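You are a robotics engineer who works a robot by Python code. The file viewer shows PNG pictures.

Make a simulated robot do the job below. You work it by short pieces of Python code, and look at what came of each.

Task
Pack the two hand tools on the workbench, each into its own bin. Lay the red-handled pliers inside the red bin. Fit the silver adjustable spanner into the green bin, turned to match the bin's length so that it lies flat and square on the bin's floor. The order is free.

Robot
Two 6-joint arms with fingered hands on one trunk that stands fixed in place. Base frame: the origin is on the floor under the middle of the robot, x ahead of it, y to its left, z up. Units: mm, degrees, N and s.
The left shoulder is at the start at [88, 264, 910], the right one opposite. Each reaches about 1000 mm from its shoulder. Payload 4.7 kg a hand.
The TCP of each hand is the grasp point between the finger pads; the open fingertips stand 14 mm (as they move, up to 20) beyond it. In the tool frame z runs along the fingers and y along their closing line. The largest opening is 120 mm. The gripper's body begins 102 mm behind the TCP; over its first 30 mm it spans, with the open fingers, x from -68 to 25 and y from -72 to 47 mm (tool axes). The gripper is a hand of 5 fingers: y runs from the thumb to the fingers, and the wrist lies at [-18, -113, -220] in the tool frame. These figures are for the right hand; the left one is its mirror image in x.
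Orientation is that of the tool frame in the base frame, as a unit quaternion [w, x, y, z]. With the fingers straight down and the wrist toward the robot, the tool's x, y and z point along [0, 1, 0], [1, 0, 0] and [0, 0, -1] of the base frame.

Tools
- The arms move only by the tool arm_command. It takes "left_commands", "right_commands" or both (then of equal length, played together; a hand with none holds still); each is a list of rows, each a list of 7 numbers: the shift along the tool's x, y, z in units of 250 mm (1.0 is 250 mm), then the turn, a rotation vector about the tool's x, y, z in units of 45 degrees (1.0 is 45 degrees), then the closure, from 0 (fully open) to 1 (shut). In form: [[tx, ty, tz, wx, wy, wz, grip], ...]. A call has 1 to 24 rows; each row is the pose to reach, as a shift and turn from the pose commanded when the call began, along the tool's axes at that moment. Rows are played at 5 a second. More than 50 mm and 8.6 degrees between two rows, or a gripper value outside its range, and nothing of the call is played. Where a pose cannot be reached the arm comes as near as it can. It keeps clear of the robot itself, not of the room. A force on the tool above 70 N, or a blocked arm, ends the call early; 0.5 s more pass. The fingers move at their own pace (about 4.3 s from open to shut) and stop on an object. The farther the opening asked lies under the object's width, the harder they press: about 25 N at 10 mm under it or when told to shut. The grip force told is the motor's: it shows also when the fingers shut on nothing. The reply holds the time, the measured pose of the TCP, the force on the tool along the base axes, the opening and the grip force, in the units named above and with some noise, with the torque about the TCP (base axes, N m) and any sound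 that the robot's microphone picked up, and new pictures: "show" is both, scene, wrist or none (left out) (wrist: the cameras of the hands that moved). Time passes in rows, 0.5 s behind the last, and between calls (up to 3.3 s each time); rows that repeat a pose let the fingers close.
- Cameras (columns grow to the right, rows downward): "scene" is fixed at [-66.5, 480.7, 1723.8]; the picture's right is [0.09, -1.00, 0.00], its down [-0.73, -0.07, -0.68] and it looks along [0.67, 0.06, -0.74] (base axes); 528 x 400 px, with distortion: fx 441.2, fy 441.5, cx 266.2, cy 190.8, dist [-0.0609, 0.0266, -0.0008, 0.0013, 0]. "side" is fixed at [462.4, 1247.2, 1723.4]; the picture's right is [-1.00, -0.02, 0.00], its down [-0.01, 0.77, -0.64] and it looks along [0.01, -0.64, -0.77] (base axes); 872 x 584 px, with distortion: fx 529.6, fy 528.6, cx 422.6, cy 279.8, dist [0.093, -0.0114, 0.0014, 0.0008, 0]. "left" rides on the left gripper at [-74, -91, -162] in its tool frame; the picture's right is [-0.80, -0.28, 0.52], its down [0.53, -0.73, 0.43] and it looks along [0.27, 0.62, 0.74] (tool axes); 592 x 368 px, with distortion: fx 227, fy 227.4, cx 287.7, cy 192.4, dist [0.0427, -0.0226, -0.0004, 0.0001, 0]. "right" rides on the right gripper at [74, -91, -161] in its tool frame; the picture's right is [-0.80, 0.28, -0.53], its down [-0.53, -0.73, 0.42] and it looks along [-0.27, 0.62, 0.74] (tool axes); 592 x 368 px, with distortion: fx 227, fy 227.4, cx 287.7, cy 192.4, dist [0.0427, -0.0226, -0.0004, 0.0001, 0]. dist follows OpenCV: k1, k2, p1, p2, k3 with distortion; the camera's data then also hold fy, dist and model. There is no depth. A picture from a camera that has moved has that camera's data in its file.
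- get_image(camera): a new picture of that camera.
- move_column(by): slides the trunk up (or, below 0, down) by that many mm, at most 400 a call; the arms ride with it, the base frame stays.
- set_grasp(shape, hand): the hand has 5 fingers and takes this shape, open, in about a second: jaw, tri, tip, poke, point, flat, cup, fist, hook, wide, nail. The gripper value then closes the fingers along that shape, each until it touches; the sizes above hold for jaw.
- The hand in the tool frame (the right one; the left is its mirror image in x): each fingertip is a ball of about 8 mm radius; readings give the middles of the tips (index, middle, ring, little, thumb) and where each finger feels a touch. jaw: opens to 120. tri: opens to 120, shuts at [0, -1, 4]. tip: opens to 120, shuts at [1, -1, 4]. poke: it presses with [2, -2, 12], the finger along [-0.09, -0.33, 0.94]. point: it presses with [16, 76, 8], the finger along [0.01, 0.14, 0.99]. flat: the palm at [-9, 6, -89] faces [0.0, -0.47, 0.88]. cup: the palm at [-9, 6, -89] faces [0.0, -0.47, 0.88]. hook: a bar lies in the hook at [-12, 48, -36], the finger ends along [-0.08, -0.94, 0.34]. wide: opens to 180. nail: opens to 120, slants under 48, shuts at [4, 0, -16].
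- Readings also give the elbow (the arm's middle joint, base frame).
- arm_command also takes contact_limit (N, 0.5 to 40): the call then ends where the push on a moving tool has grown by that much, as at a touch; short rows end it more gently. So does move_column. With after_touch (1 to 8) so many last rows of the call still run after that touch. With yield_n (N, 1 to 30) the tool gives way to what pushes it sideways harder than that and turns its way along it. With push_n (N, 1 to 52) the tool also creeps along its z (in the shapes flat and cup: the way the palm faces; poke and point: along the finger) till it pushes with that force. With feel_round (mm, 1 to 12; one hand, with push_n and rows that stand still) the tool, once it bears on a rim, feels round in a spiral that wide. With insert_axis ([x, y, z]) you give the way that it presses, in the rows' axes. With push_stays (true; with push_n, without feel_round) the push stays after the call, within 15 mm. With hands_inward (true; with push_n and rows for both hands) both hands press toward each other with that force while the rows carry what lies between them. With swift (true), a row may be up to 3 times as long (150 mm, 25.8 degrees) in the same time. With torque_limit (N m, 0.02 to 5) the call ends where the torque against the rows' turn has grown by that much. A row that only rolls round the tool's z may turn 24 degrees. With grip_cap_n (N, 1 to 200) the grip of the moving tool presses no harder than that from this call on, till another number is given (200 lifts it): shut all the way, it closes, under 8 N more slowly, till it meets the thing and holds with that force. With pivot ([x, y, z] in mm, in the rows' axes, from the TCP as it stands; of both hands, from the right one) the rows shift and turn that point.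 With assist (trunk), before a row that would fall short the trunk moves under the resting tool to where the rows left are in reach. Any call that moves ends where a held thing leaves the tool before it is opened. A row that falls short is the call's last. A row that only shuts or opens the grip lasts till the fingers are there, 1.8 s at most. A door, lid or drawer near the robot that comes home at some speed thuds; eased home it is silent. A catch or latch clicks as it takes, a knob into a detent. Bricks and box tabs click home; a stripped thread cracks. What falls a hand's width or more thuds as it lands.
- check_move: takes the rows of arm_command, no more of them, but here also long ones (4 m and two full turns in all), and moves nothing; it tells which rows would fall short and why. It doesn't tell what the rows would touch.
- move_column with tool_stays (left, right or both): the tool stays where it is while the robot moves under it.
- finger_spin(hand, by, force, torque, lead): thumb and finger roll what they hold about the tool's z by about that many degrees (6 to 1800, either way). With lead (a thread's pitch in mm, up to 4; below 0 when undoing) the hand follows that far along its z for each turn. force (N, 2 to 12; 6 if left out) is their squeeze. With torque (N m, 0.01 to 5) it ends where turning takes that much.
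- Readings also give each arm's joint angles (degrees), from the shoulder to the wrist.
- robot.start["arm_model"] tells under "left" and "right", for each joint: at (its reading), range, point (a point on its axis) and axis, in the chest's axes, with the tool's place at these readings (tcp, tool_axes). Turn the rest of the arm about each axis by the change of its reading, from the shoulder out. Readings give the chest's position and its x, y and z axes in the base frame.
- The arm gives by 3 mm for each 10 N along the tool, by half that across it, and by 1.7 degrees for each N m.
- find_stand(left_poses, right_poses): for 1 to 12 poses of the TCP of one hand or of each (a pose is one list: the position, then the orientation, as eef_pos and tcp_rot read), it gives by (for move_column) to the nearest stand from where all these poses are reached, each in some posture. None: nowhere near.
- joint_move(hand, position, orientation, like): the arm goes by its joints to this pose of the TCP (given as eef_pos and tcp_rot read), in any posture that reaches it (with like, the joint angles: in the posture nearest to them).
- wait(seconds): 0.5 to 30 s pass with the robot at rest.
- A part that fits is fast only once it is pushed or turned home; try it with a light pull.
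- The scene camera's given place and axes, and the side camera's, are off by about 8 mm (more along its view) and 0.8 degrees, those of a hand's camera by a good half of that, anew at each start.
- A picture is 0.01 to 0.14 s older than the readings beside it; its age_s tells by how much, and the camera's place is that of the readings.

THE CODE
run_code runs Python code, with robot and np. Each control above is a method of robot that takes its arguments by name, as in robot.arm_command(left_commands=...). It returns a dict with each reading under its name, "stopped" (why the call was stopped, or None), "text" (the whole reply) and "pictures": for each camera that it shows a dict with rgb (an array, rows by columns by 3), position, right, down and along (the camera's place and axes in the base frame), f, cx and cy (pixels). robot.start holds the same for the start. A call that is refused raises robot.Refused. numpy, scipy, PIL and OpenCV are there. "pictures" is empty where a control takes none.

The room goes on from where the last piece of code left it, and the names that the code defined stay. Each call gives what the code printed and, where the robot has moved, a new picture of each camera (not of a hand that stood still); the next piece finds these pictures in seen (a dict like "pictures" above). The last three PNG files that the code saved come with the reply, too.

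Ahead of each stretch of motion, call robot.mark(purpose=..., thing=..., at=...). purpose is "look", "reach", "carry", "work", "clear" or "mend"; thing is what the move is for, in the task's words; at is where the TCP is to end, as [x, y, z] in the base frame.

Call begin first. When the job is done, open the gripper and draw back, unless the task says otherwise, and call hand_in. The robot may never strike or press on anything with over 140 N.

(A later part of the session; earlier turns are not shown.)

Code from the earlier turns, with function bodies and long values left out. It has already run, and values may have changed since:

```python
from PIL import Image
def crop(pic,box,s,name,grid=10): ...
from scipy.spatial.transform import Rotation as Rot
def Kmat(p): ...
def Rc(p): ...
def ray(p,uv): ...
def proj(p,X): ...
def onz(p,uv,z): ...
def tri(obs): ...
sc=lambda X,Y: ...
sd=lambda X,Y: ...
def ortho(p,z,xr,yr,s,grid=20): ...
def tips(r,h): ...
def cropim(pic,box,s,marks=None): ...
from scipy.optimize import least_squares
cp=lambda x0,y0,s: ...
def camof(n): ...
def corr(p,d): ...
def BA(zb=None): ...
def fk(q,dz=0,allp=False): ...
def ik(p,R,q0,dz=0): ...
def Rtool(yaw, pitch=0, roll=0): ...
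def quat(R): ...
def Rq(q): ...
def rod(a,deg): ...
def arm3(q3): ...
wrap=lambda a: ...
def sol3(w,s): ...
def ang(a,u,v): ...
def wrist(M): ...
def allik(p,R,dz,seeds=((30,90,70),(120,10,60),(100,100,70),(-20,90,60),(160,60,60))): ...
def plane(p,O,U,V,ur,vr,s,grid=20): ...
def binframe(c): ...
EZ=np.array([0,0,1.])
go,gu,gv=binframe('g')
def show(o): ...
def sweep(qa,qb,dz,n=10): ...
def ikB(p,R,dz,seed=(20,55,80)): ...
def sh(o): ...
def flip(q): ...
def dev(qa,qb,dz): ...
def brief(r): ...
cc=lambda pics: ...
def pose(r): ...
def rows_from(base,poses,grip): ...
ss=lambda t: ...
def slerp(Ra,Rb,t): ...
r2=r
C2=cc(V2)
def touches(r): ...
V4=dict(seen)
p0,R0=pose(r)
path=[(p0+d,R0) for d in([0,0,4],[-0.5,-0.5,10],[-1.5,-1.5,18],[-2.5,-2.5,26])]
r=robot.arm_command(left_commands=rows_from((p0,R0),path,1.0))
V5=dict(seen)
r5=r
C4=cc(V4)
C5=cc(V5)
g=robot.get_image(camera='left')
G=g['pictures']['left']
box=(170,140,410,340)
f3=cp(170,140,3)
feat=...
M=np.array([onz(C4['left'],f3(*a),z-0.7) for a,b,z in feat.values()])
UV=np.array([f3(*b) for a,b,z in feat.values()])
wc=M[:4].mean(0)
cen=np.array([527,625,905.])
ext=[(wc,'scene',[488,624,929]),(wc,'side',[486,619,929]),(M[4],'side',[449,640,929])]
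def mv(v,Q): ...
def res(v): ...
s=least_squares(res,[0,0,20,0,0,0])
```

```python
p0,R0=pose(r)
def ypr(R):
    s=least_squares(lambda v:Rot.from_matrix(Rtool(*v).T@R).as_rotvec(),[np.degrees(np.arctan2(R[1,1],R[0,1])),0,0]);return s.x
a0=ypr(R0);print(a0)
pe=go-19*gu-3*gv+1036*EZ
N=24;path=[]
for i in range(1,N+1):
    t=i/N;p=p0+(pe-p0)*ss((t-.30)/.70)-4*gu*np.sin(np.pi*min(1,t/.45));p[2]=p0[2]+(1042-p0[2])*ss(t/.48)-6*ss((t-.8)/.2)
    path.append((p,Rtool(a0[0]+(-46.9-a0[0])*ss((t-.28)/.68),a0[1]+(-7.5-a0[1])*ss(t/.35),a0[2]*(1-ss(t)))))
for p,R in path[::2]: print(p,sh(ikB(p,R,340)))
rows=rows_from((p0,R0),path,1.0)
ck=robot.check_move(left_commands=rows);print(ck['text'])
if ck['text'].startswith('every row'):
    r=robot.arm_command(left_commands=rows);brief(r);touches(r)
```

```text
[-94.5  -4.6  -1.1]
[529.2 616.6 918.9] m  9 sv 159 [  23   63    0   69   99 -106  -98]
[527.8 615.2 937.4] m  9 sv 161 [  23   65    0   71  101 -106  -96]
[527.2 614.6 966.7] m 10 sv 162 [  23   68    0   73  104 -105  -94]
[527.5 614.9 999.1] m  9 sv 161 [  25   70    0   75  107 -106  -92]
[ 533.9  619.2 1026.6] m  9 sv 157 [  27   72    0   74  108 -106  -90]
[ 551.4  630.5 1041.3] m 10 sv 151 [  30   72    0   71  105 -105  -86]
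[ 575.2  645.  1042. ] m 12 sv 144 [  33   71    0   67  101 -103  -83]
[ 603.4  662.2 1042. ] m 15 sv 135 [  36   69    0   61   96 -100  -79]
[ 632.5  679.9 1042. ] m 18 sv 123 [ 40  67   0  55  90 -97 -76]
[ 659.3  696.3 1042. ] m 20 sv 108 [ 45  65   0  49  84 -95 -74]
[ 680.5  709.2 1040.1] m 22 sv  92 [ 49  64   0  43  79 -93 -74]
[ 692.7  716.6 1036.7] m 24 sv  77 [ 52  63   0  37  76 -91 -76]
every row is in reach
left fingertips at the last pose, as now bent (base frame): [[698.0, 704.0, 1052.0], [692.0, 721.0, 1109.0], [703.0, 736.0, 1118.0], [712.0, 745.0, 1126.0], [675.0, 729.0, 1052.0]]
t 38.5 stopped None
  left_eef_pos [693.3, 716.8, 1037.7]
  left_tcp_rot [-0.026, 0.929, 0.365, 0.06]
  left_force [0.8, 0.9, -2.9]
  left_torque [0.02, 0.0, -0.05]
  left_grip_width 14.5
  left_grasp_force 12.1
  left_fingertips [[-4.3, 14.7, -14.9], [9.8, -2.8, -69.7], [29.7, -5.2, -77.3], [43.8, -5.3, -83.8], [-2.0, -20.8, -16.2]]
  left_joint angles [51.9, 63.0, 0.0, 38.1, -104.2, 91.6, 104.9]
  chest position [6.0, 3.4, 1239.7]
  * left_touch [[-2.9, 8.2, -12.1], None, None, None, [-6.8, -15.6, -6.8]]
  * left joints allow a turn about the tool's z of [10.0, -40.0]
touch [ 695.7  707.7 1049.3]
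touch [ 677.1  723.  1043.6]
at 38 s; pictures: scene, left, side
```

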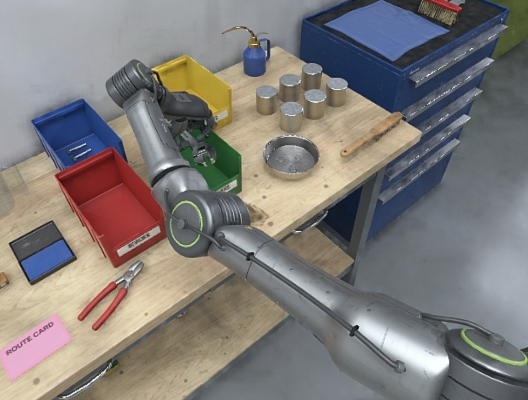

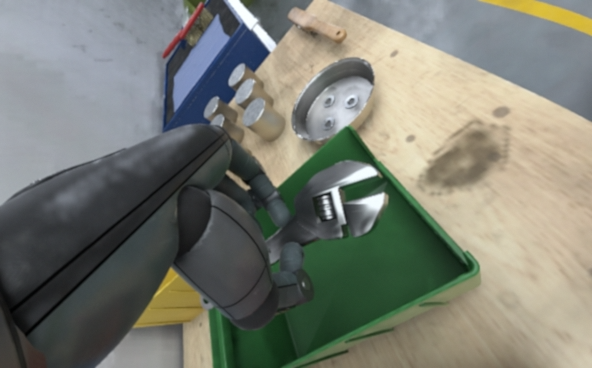

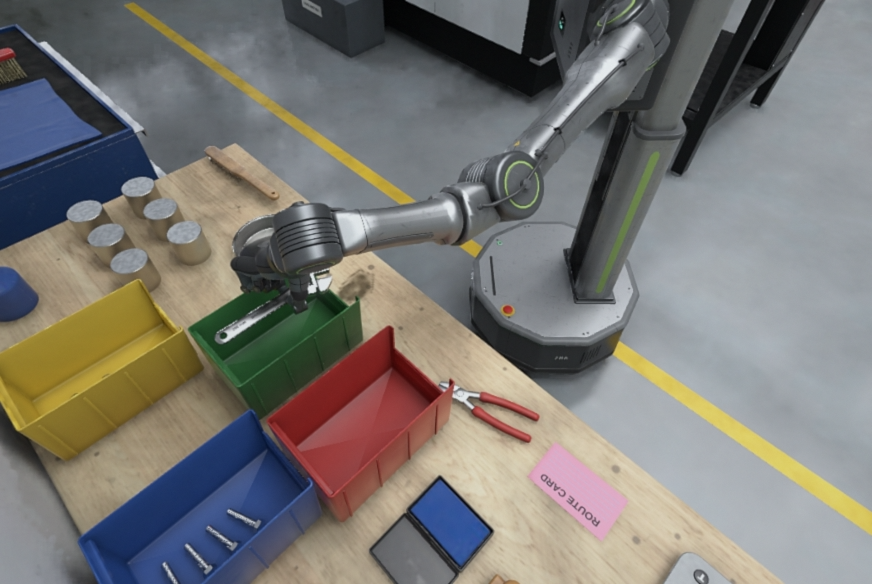

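```python
V6=dict(seen);r6=r;C6=cc(V6)
Image.fromarray(np.hstack([cropim(V6['side'],(180,240,370,380),4),cropim(V6['scene'],(130,80,250,192),5)])).save('a.png')
Image.fromarray(np.vstack([np.hstack([plane(C6[k],go+z*EZ,gu,-gv,(-135,135),(-90,90),2.6) for k in('left','side')]) for z in(1049,1022)]+[np.hstack([plane(C6['scene'],go+1049*EZ,gu,-gv,(-135,135),(-90,90),2.6),plane(C6['left'],go+961*EZ,gu,-gv,(-135,135),(-90,90),2.6)])])).save('b.png')
Image.fromarray(cropim(V6['left'],(170,110,500,368),4)).save('c.png')
```

```text
at 38 s; pictures: a.png, b.png, c.png
```

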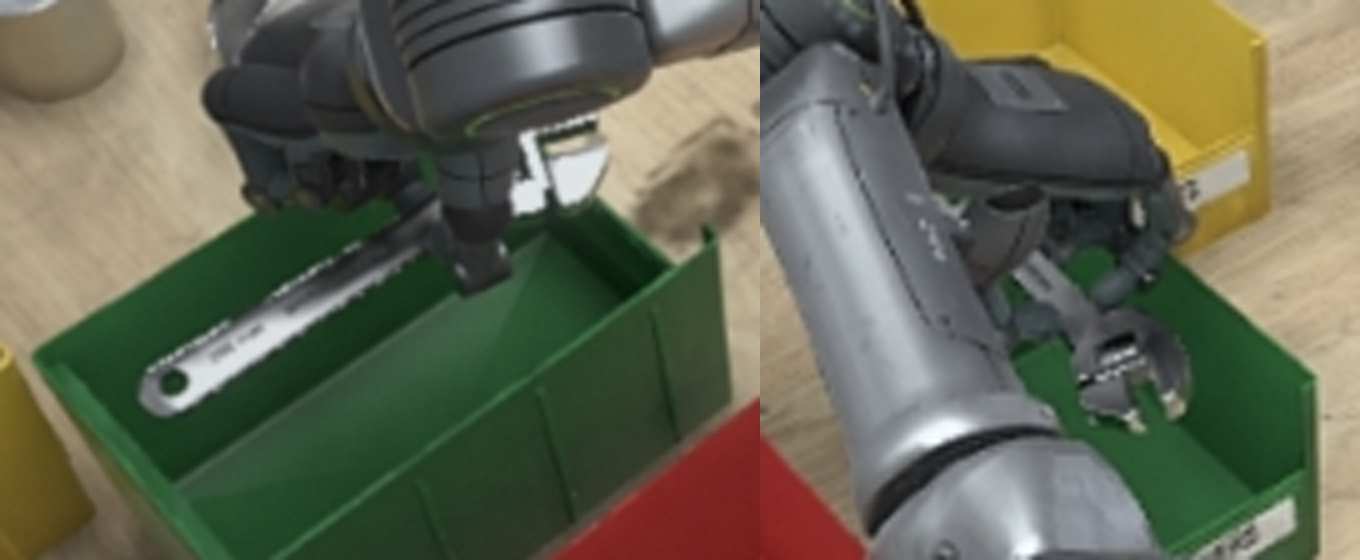

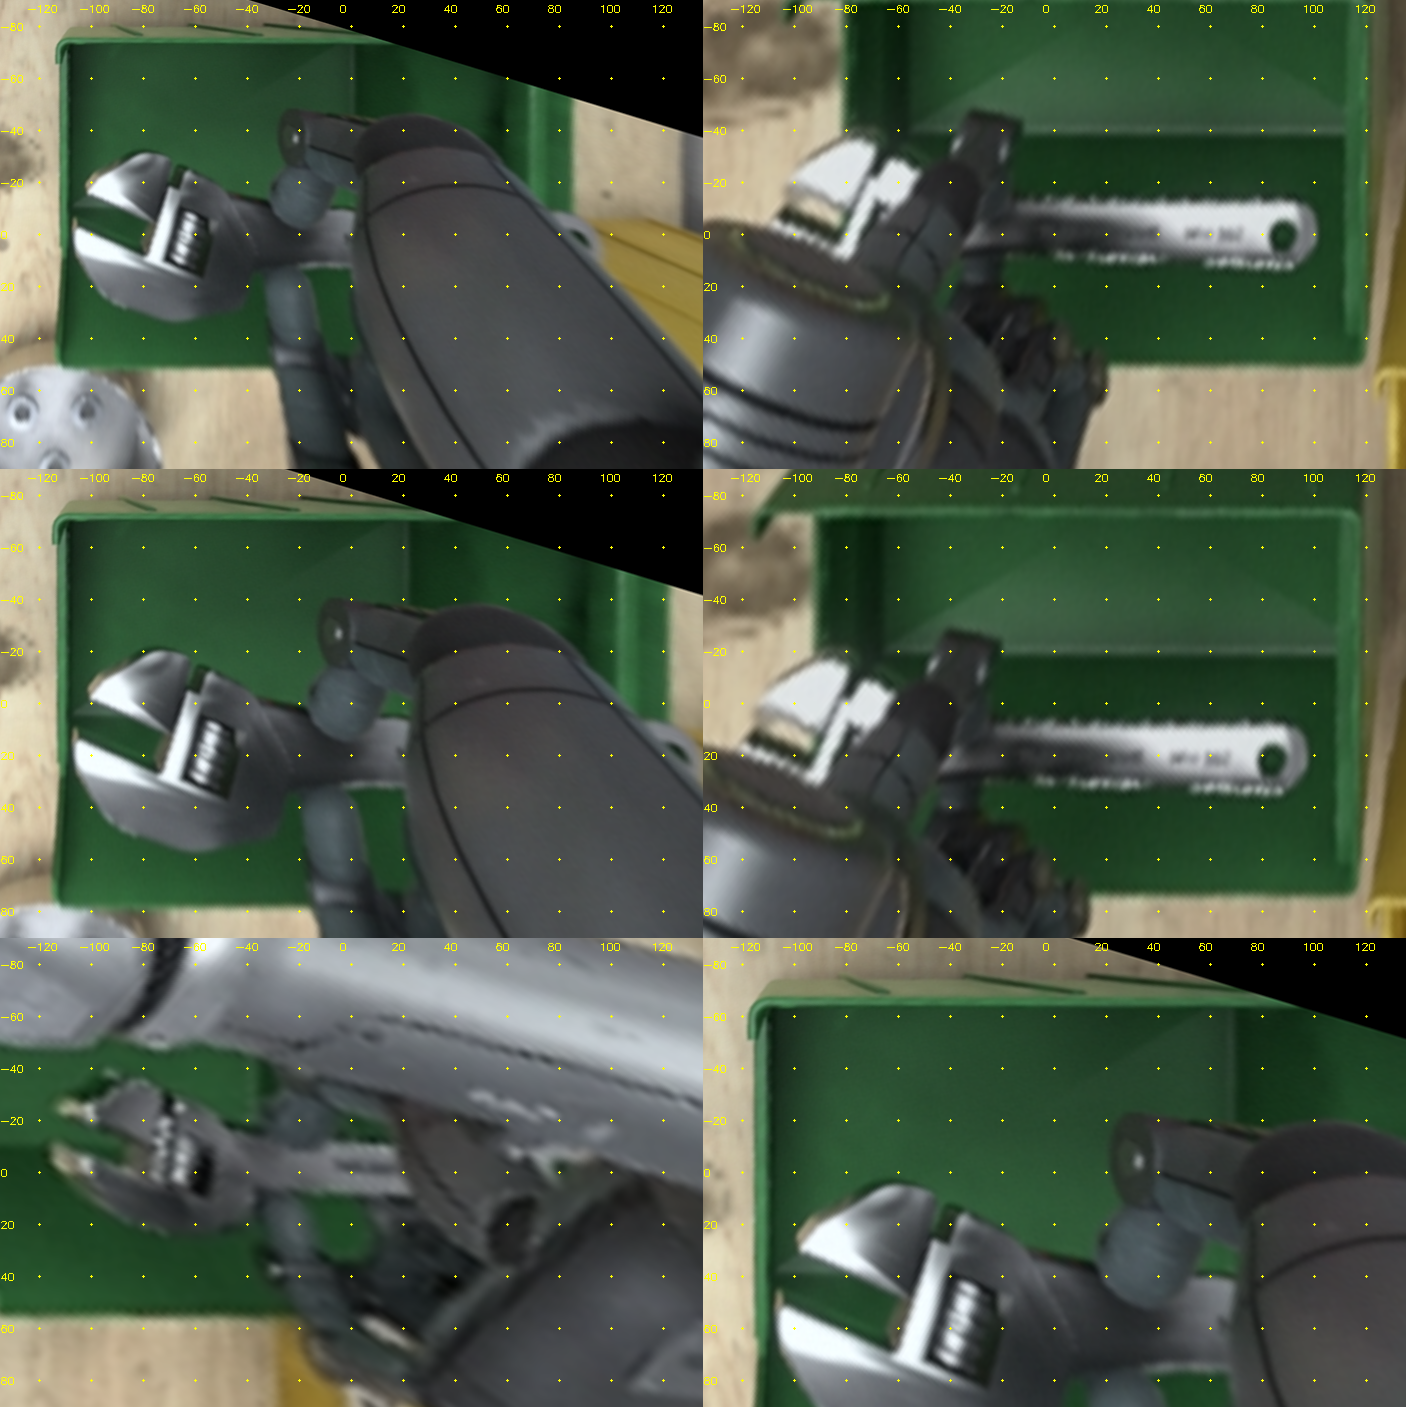

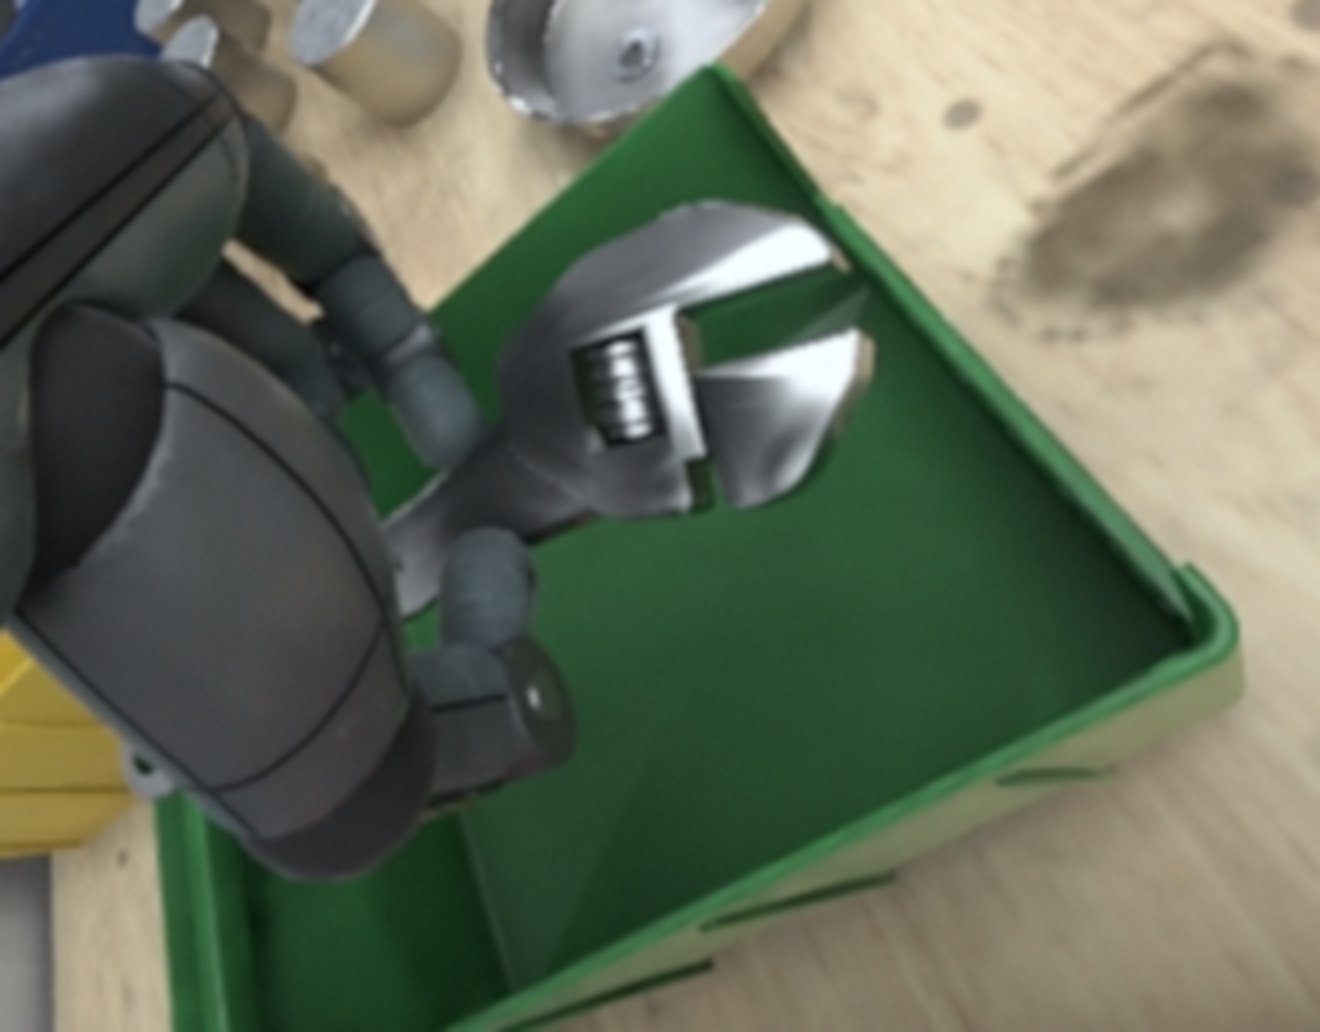

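```python
p0,R0=pose(r);a0=ypr(R0);print(a0,(p0-go)@gu,(p0-go)@gv)
N=16;path=[]
for i in range(1,N+1):
    t=i/N;z=p0[2]+(914-p0[2])*ss(t);k=ss((1015-z)/50)
    p=p0+5.3*k*gu+1.5*k*gv;p[2]=z
    path.append((p,Rtool(a0[0],a0[1]+(-7.2-a0[1])*ss(t),a0[2]+(3.5-a0[2])*ss(t))))
print(sh(ikB(path[-1][0]-16*EZ,path[-1][1],340)))
rows=rows_from((p0,R0),path,1.0)
ck=robot.check_move(left_commands=rows+rows_from((p0,R0),[(path[-1][0]-18*EZ,path[-1][1])],1.0));print(ck['text'])
if ck['text'].startswith('every row'):
    r=robot.arm_command(left_commands=rows);brief(r);touches(r)
    p,R=pose(r);print(ypr(R),(p-go)@gu,(p-go)@gv)
```

```text
[-47.1  -7.5   0.3] -20.329765061240167 -2.8574496189704233
m 20 sv  35 [ 51  56   0  22  70 -81 -89]
every row is in reach
left fingertips at the last pose, as now bent (base frame): [[703.0, 708.0, 910.0], [698.0, 723.0, 967.0], [711.0, 736.0, 978.0], [720.0, 746.0, 985.0], [680.0, 735.0, 913.0]]
t 42.7 stopped None
  left_eef_pos [696.3, 722.5, 914.7]
  left_tcp_rot [-0.049, 0.929, 0.364, 0.05]
  left_force [-0.1, 0.1, -3.0]
  left_torque [0.0, -0.03, 0.01]
  left_grip_width 14.2
  left_grasp_force 11.9
  left_fingertips [[-4.3, 14.7, -14.9], [9.8, -2.8, -69.7], [29.7, -5.2, -77.3], [43.8, -5.3, -83.8], [-1.6, -19.9, -16.0]]
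  left_joint angles [49.1, 56.9, 0.0, 28.0, -108.4, 83.0, 95.0]
  chest position [5.9, 3.4, 1239.7]
  * left_touch [[-2.9, 8.4, -12.9], None, None, None, [-4.6, -14.0, -7.0]]
  * left joints allow a turn about the tool's z of [0.0, -50.0]
touch [699.2 712.8 926.6]
touch [683.  728.7 921.8]
[-47.   -7.4   3.1] -14.164385991503645 -0.9924828829519726
at 43 s; pictures: scene, left, side
```

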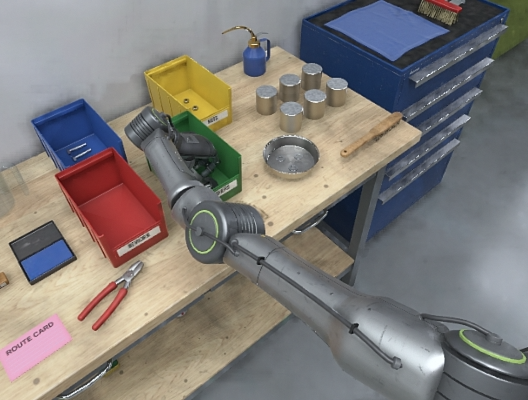

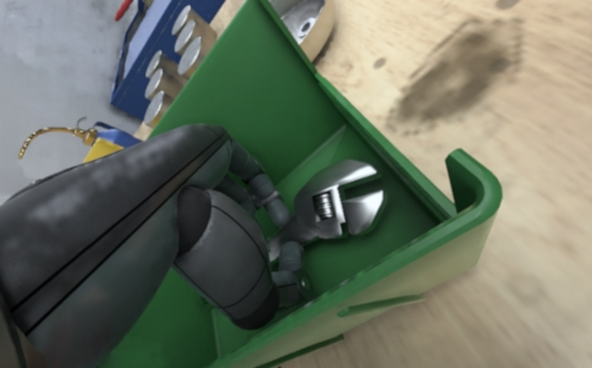

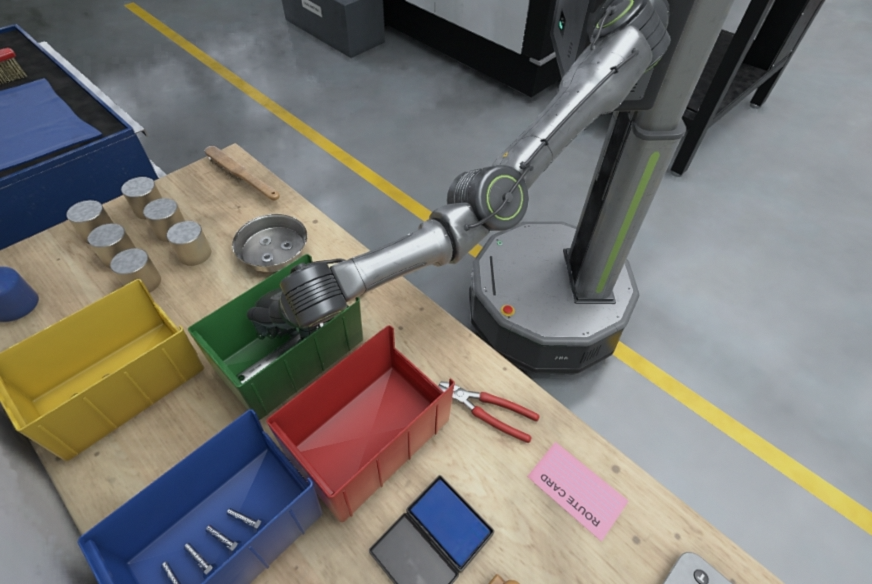

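```python
V7=dict(seen);r7=r;C7=cc(V7)
Image.fromarray(np.vstack([plane(C7[k],go+926*EZ,gu,-gv,(-135,135),(-60,90),4) for k in('left','side')])).save('a.png')
```

```text
at 43 s; pictures: a.png
```

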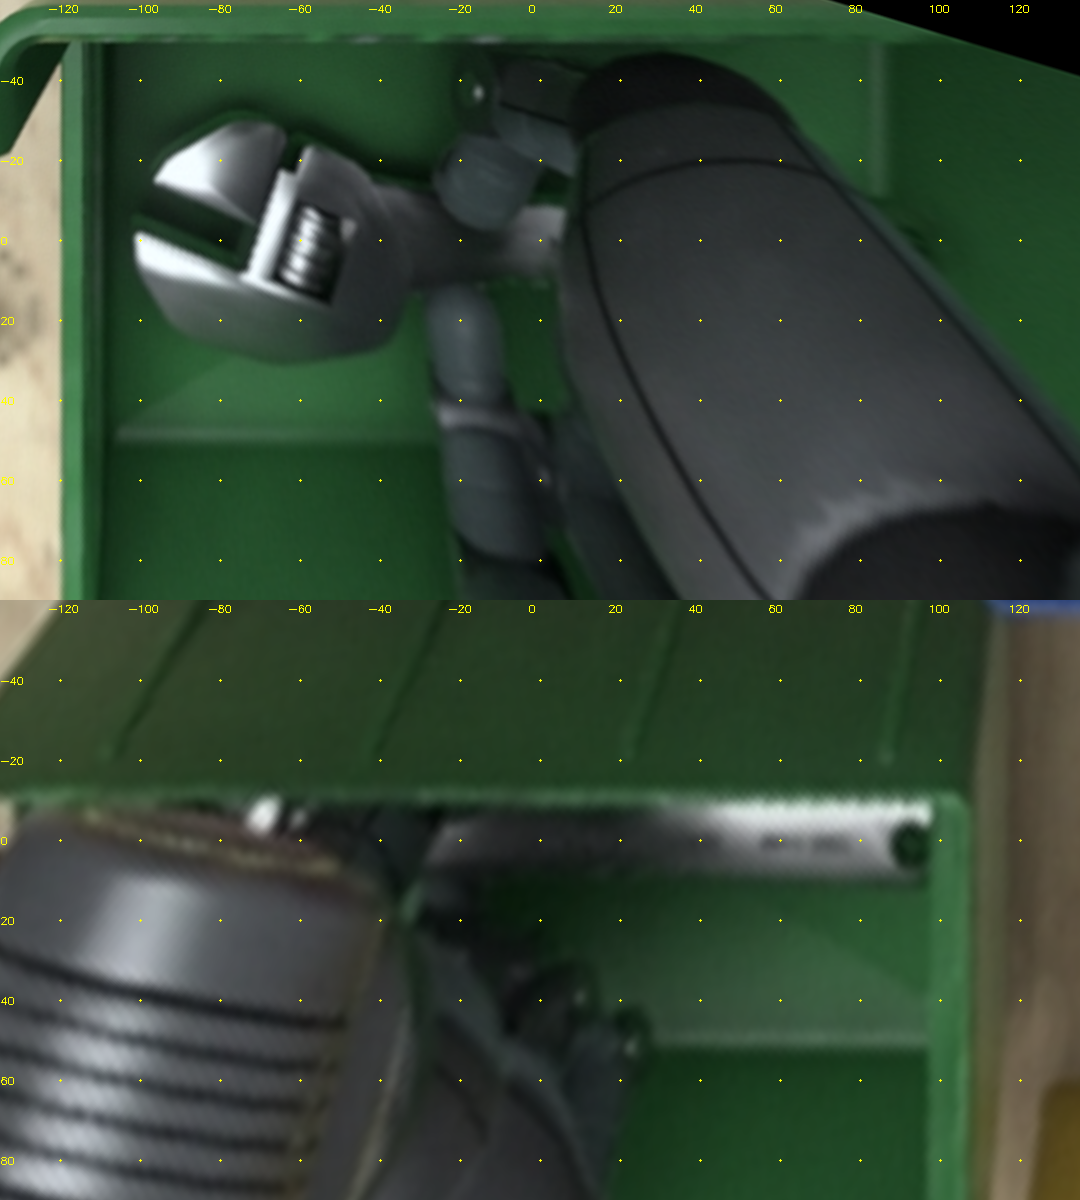

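```python
p0,R0=pose(r);a0=ypr(R0);R1=Rtool(a0[0]+.5,a0[1],a0[2])
path=[(np.array([p0[0]-.4,p0[1]-.4,z]),R1) for z in(910,906,903,901,900,899,898,897,896,895)]
r=robot.arm_command(left_commands=rows_from((p0,R0),path,1.0),contact_limit=3);brief(r);touches(r);print(tips(r,'left'))
p,R=pose(r);print(ypr(R),(p-go)@gu,(p-go)@gv)
```

```text
t 44.4 stopped stopped in row 6 (left hand): the force on the tool changed by as much as was asked; the commanded pose now lies on the row's line, as far along as the tool got
  left_eef_pos [696.8, 720.9, 901.9]
  left_tcp_rot [-0.05, 0.927, 0.367, 0.048]
  left_force [-0.1, 1.0, -0.4]
  left_torque [0.0, 0.08, -0.03]
  left_grip_width 15.1
  left_grasp_force 11.9
  left_fingertips [[-3.2, 16.4, -14.4], [9.8, -2.8, -69.7], [29.7, -5.2, -77.3], [43.8, -5.3, -83.8], [-2.5, -20.8, -16.5]]
  left_joint angles [49.3, 56.3, 0.0, 26.0, -108.7, 82.0, 93.9]
  chest position [5.8, 3.2, 1239.7]
  * left_touch [[-4.2, 9.2, -12.0], None, None, None, [-4.1, -13.5, -8.0]]
  * left joints allow a turn about the tool's z of [0.0, -50.0]
  * stopped in row 6 (left hand) the force on the tool changed by as much as was asked; the commanded pose now lies on the row's line, as far along as the tool got
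touch [699.4 709.8 912.7]
touch [684.1 726.9 910.1]
[[705.  705.  914.8]
 [698.3 720.6 972.3]
 [710.7 734.9 982.5]
 [720.6 743.6 990.7]
 [679.9 732.2 919.1]]
[-46.6  -7.2   3.3] -14.952845692174934 -2.471783832866293
at 44 s; pictures: scene, left, side
```

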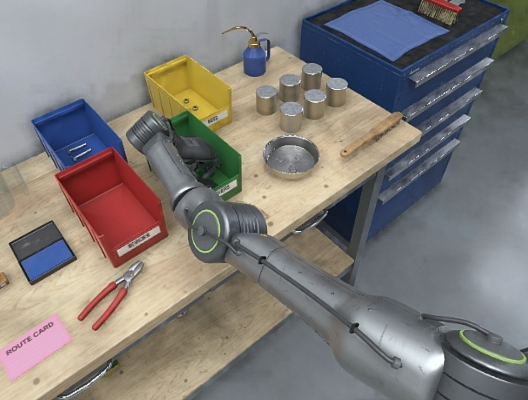

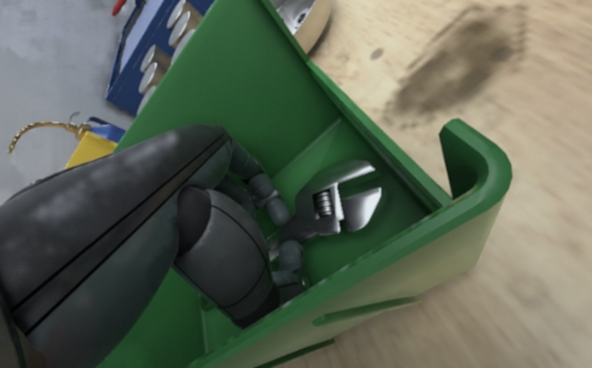

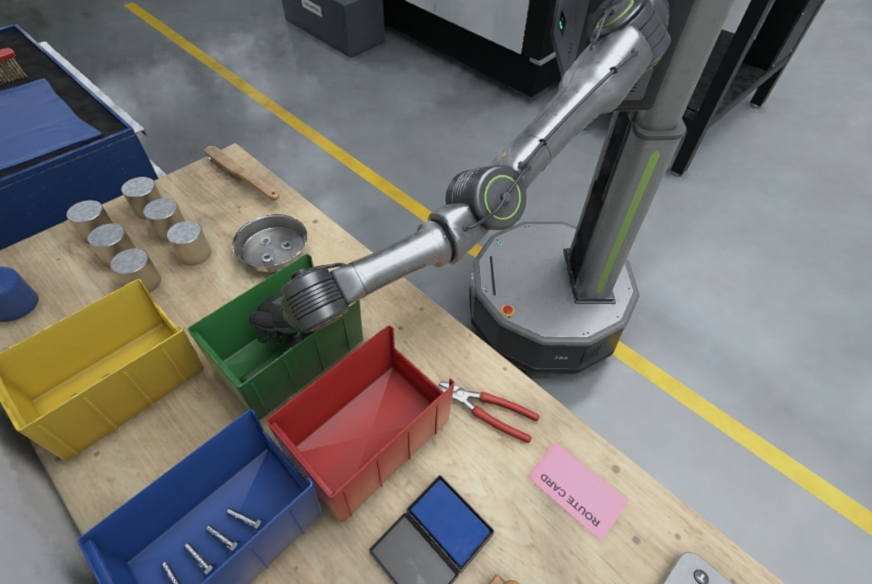

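```python
V8=dict(seen);r8=r;C8=cc(V8)
def hv(Cs,rr_,c,x):
    p,R=pose(rr_);return plane(Cs[c],p+x*R[:,0],R[:,1],R[:,2],(-80,90),(-120,20),4,10)
Image.fromarray(np.vstack([np.hstack([hv(C5,r5,'scene',-8),hv(C5,r5,'left',-8)]),np.hstack([hv(C6,r6,'scene',-8),hv(C2,r2,'scene',0)])])).save('a.png')
p,R=pose(r8)
Image.fromarray(np.hstack([plane(C8[c],go-28*gu,-gv,-EZ,(-90,90),(-1060,-890),4,10) for c in('scene','left')])).save('b.png')
```

```text
at 44 s; pictures: a.png, b.png
```

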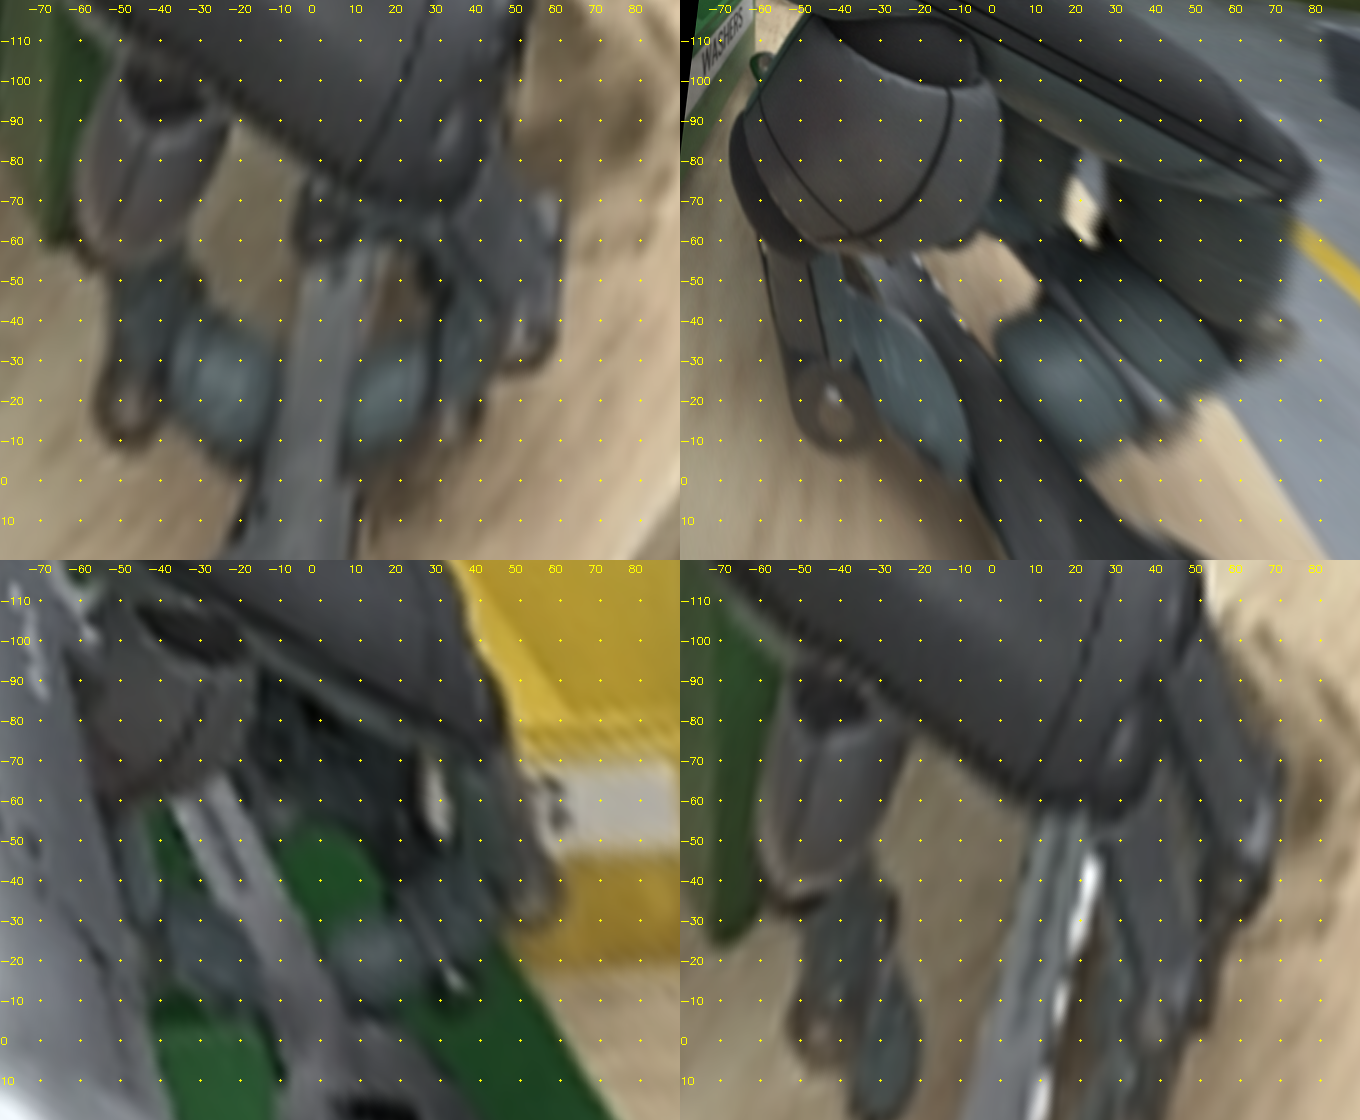

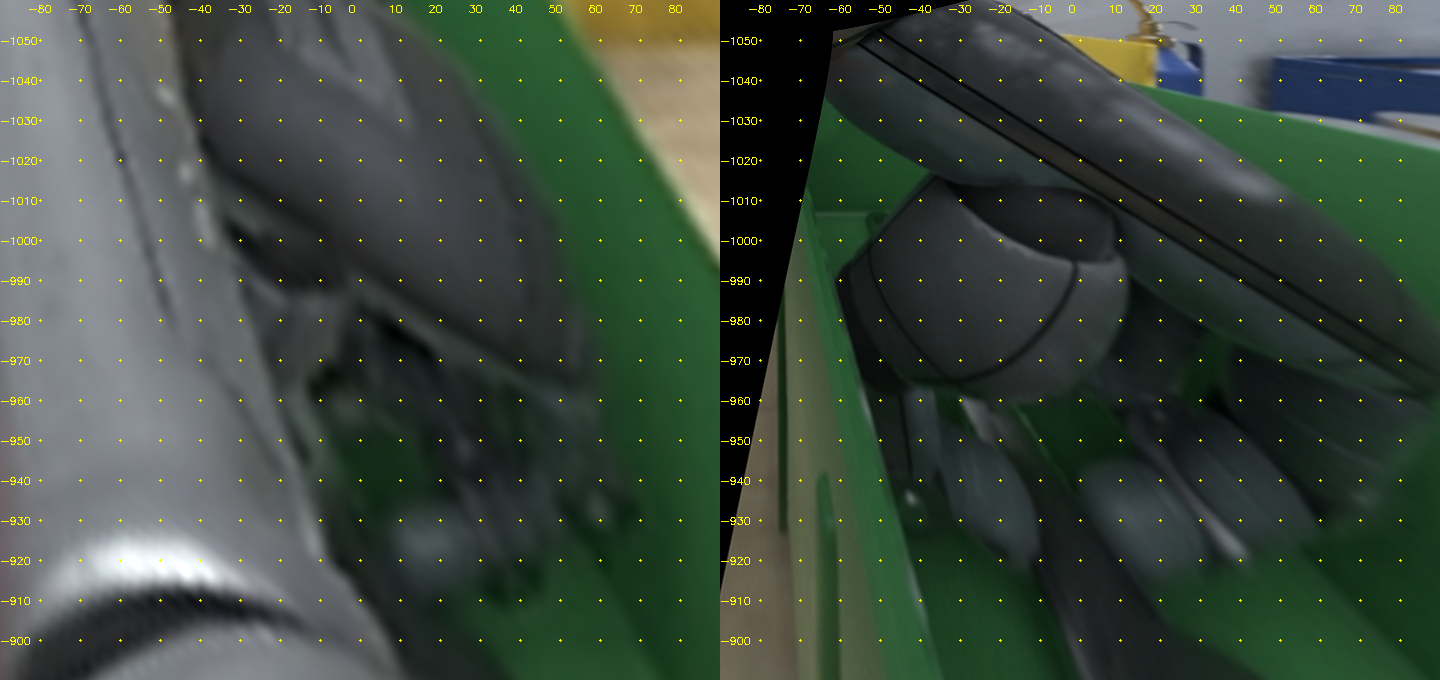

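```python
robot.mark(purpose='clear',thing='silver adjustable spanner',at=[695,723,1080])
p0,R0=pose(r)
path=[(p0+d*gv,R0) for d in(0,0.5,1.5,2.5)]
r=robot.arm_command(left_commands=rows_from((p0,R0),path,[.86,.82,.78,.75]));brief(r);touches(r)
qg=np.array(r['left_joint angles'])
for dz in(500,520,540):
    for p in((356,836,1030),(356,836,1050),(360,825,1060)):
        o=ikB(p,Rtool(62,2),dz);print(dz,p,sh(o),dev(qg,o[1],dz) if o else '')
sweep(qg,ikB((356,836,1040),Rtool(62,2),520)[1],520,20)
```

```text
t 46.2 stopped None
  left_eef_pos [694.0, 724.0, 901.6]
  left_tcp_rot [-0.049, 0.927, 0.368, 0.048]
  left_force [0.1, 0.3, 0.4]
  left_torque [0.0, 0.02, -0.01]
  left_grip_width 30.0
  left_grasp_force 0.0
  left_fingertips [[-3.3, 24.5, -14.7], [9.2, -5.3, -57.0], [30.1, -6.3, -69.8], [42.9, -10.2, -75.3], [-2.2, -25.1, -17.8]]
  left_joint angles [49.9, 56.4, 0.0, 24.5, -108.7, 81.7, 92.8]
  chest position [5.7, 3.0, 1239.7]
  * left joints allow a turn about the tool's z of [0.0, -50.0]
500 (356, 836, 1030) m 23 sv  61 [-43  99   0  98  44 -37  99] dev 195 len 567 straight 358 sink 0
500 (356, 836, 1050) -- 
500 (360, 825, 1060) -- 
520 (356, 836, 1030) m 29 sv 101 [-37  92   0  97  43 -42  91] dev 190 len 578 straight 360 sink 0
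520 (356, 836, 1050) m 23 sv  61 [-43  99   0  98  44 -37  99] dev 195 len 567 straight 358 sink 0
520 (360, 825, 1060) m 16 sv  21 [-50 106   0 100  41 -33 110] dev 198 len 560 straight 350 sink 0
540 (356, 836, 1030) m 33 sv 128 [-33  86   0  95  42 -45  86] dev 183 len 584 straight 364 sink 0
540 (356, 836, 1050) m 29 sv 101 [-37  92   0  97  43 -42  91] dev 190 len 578 straight 360 sink 0
540 (360, 825, 1060) m 27 sv  85 [-39  95   0  99  43 -42  96] dev 195 len 576 straight 352 sink 0
  0.0 [ 690.8  722.5 1089. ] wrist [ 612.6  788.  1315.6] elbow [ 360.6  578.8 1328.2]
  0.1 [ 696.5  744.4 1092.9] wrist [ 587.6  805.3 1307.8] elbow [ 337.3  593.9 1316.6]
  0.1 [ 699.2  765.2 1101.6] wrist [ 562.9  820.1 1302. ] elbow [ 313.1  607.9 1307.4]
  0.2 [ 698.9  784.5 1114.2] wrist [ 538.6  832.4 1298. ] elbow [ 288.4  620.8 1300.7]
  0.2 [ 695.8  802.2 1129.6] wrist [ 515.2  842.4 1295.4] elbow [ 263.4  632.6 1296.5]
  0.2 [ 690.1  818.  1146.6] wrist [ 492.8  849.9 1294.2] elbow [ 238.4  643.3 1294.7]
  0.3 [ 682.1  832.  1164. ] wrist [ 471.6  855.1 1293.9] elbow [ 213.8  652.8 1295.3]
  0.4 [ 672.3  844.2 1180.7] wrist [ 451.8  858.1 1294.4] elbow [ 189.8  661.3 1298.1]
  0.4 [ 661.   854.9 1195.7] wrist [ 433.3  858.9 1295.2] elbow [ 166.6  668.6 1303.2]
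  0.5 [ 648.4  864.3 1207.7] wrist [ 416.2  857.7 1296. ] elbow [ 144.6  674.9 1310.3]
  0.5 [ 634.8  872.5 1216. ] wrist [ 400.5  854.5 1296.7] elbow [ 123.9  680.2 1319.3]
  0.6 [ 620.1  879.6 1219.6] wrist [ 385.9  849.6 1297. ] elbow [ 104.8  684.6 1330. ]
  0.6 [ 604.3  885.4 1218. ] wrist [ 372.5  843.  1296.7] elbow [  87.4  688.  1342.2]
  0.7 [ 586.9  889.8 1210.7] wrist [ 359.9  834.9 1295.5] elbow [  71.9  690.6 1355.6]
  0.7 [ 567.2  892.3 1197.5] wrist [ 348.   825.3 1293.5] elbow [  58.4  692.4 1370. ]
  0.8 [ 544.4  892.4 1178.9] wrist [ 336.5  814.5 1290.5] elbow [  47.   693.6 1385.2]
  0.8 [ 517.5  889.3 1155.4] wrist [ 325.2  802.5 1286.5] elbow [  37.8  694.1 1400.9]
  0.9 [ 485.6  882.5 1128.1] wrist [ 313.8  789.5 1281.7] elbow [  30.9  694.  1416.8]
  0.9 [ 447.8  871.1 1098.9] wrist [ 302.1  775.5 1276. ] elbow [  26.2  693.5 1432.7]
  1.0 [ 403.5  854.8 1069.8] wrist [ 289.8  760.6 1269.7] elbow [  23.6  692.6 1448.3]
  1.0 [ 352.6  833.  1043.3] wrist [ 276.8  745.  1262.9] elbow [  23.2  691.3 1463.4]
at 46 s; pictures: scene, left, side
```

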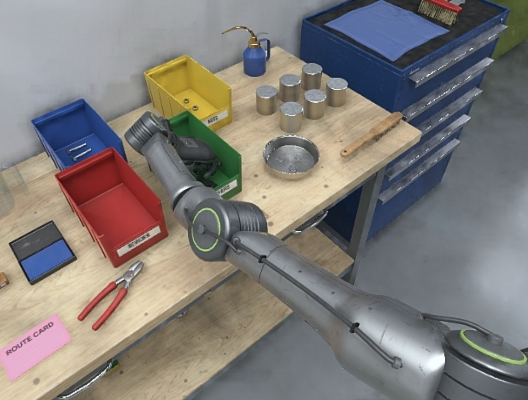

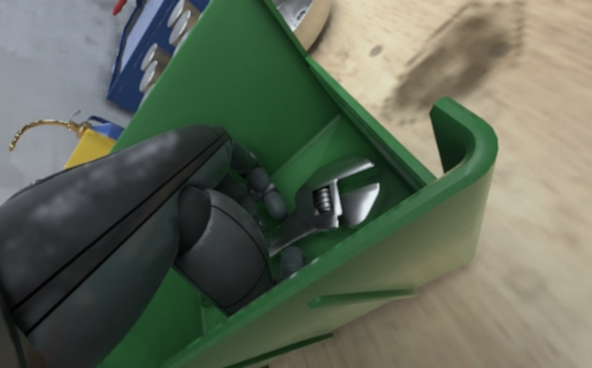

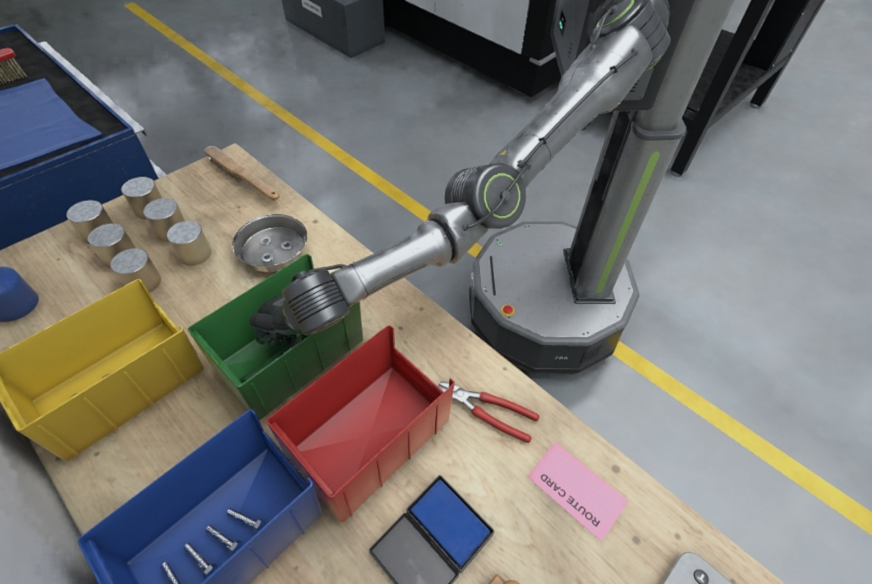

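```python
r=robot.move_column(by=190);brief(r)
```

```text
t 49.2 stopped None
  left_eef_pos [695.7, 723.9, 1091.8]
  left_tcp_rot [-0.049, 0.927, 0.368, 0.048]
  left_force [-0.6, 0.3, 0.1]
  left_torque [0.0, 0.01, 0.0]
  left_grip_width 29.9
  left_grasp_force 0.1
  left_fingertips [[-3.3, 24.5, -14.7], [9.2, -5.3, -57.0], [30.5, -7.3, -65.9], [43.9, -9.7, -72.7], [-2.2, -25.1, -17.8]]
  left_joint angles [49.4, 56.4, 0.0, 25.3, -108.5, 81.8, 93.3]
  chest position [8.7, 4.5, 1429.6]
at 49 s; pictures: scene, right, left, side
```

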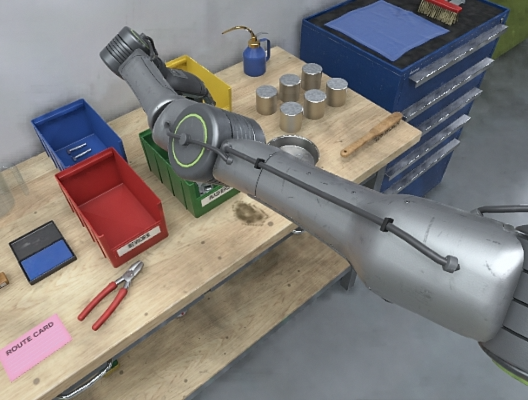

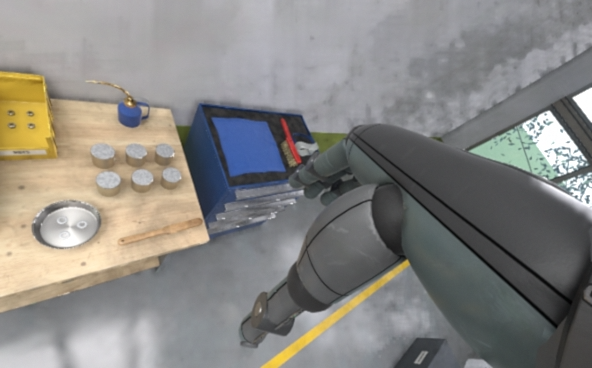

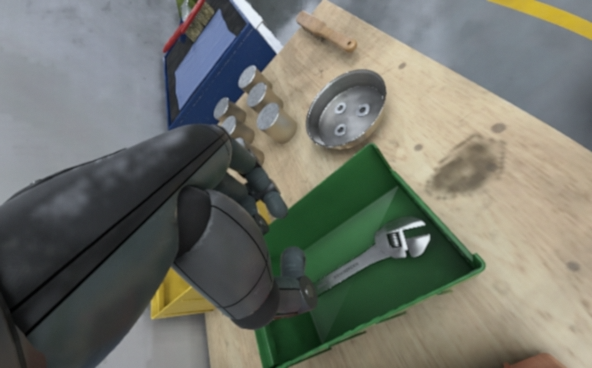

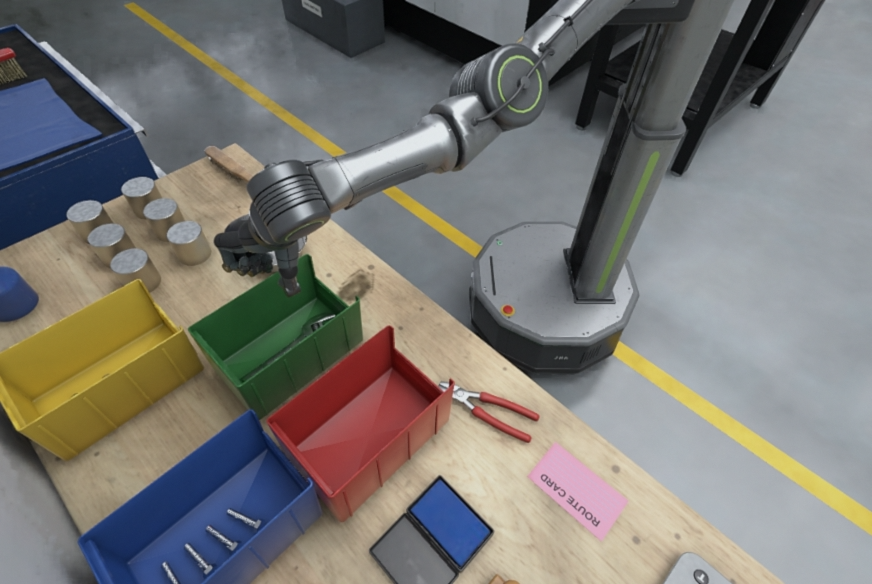

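```python
V9=dict(seen);r9=r;C9=cc(V9)
Image.fromarray(np.vstack([plane(C9[k],go+910*EZ,gu,-gv,(-135,135),(-80,80),4) for k in('left','side')])).save('a.png')
qg=np.array(r['left_joint angles'])
ppre=np.array([356,837,1045.]);Rp=Rtool(62,4);o=ikB(ppre,Rp,530);print(sh(o),dev(qg,o[1],530));qp=o[1]
```

```text
m 26 sv  89 [-40  94   0  96  43 -37  95] dev 183 len 557 straight 359 sink 0
at 49 s; pictures: a.png
```

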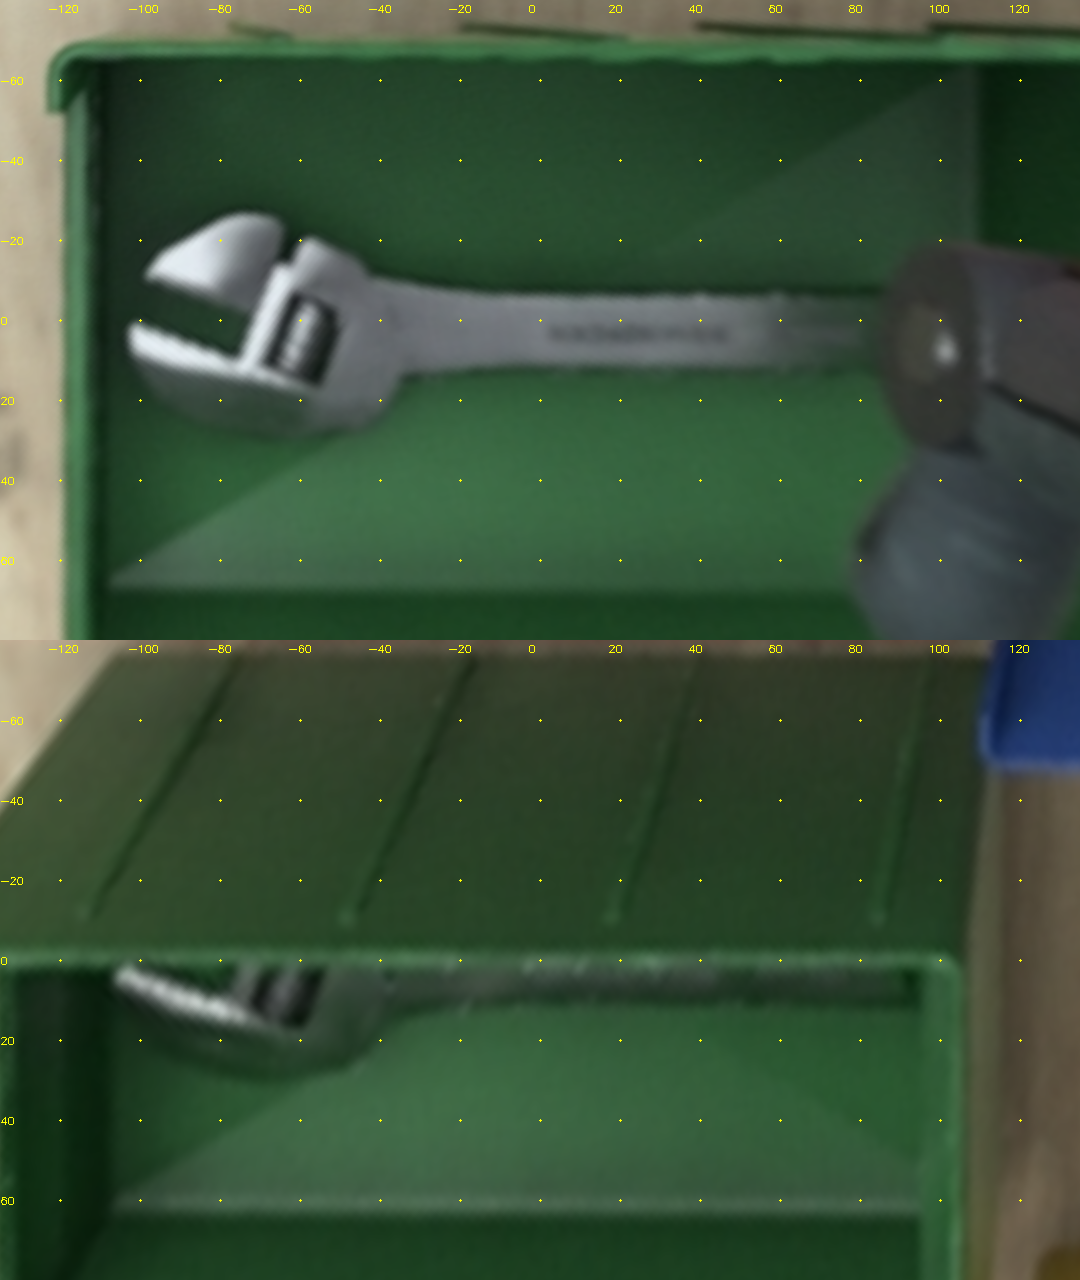

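```python
robot.mark(purpose='reach',thing='red-handled pliers',at=[357,839,914])
r=robot.joint_move(hand='left',position=ppre.tolist(),orientation=quat(Rp),like=qp.tolist());brief(r)
```

```text
t 56.1 stopped None
  left_eef_pos [355.9, 837.7, 1044.7]
  left_tcp_rot [0.033, 0.243, 0.969, -0.008]
  left_force [0.0, 0.5, -0.5]
  left_torque [-0.03, 0.03, 0.01]
  left_grip_width 29.9
  left_grasp_force 0.0
  left_fingertips [[-3.3, 24.5, -14.7], [9.2, -5.3, -57.0], [30.5, -7.3, -65.9], [43.9, -9.7, -72.7], [-2.2, -25.1, -17.8]]
  left_joint angles [-40.8, 94.9, 0.0, 96.8, 42.3, -36.8, 96.7]
  chest position [5.2, 5.8, 1429.7]
at 56 s; pictures: scene, left, side
```

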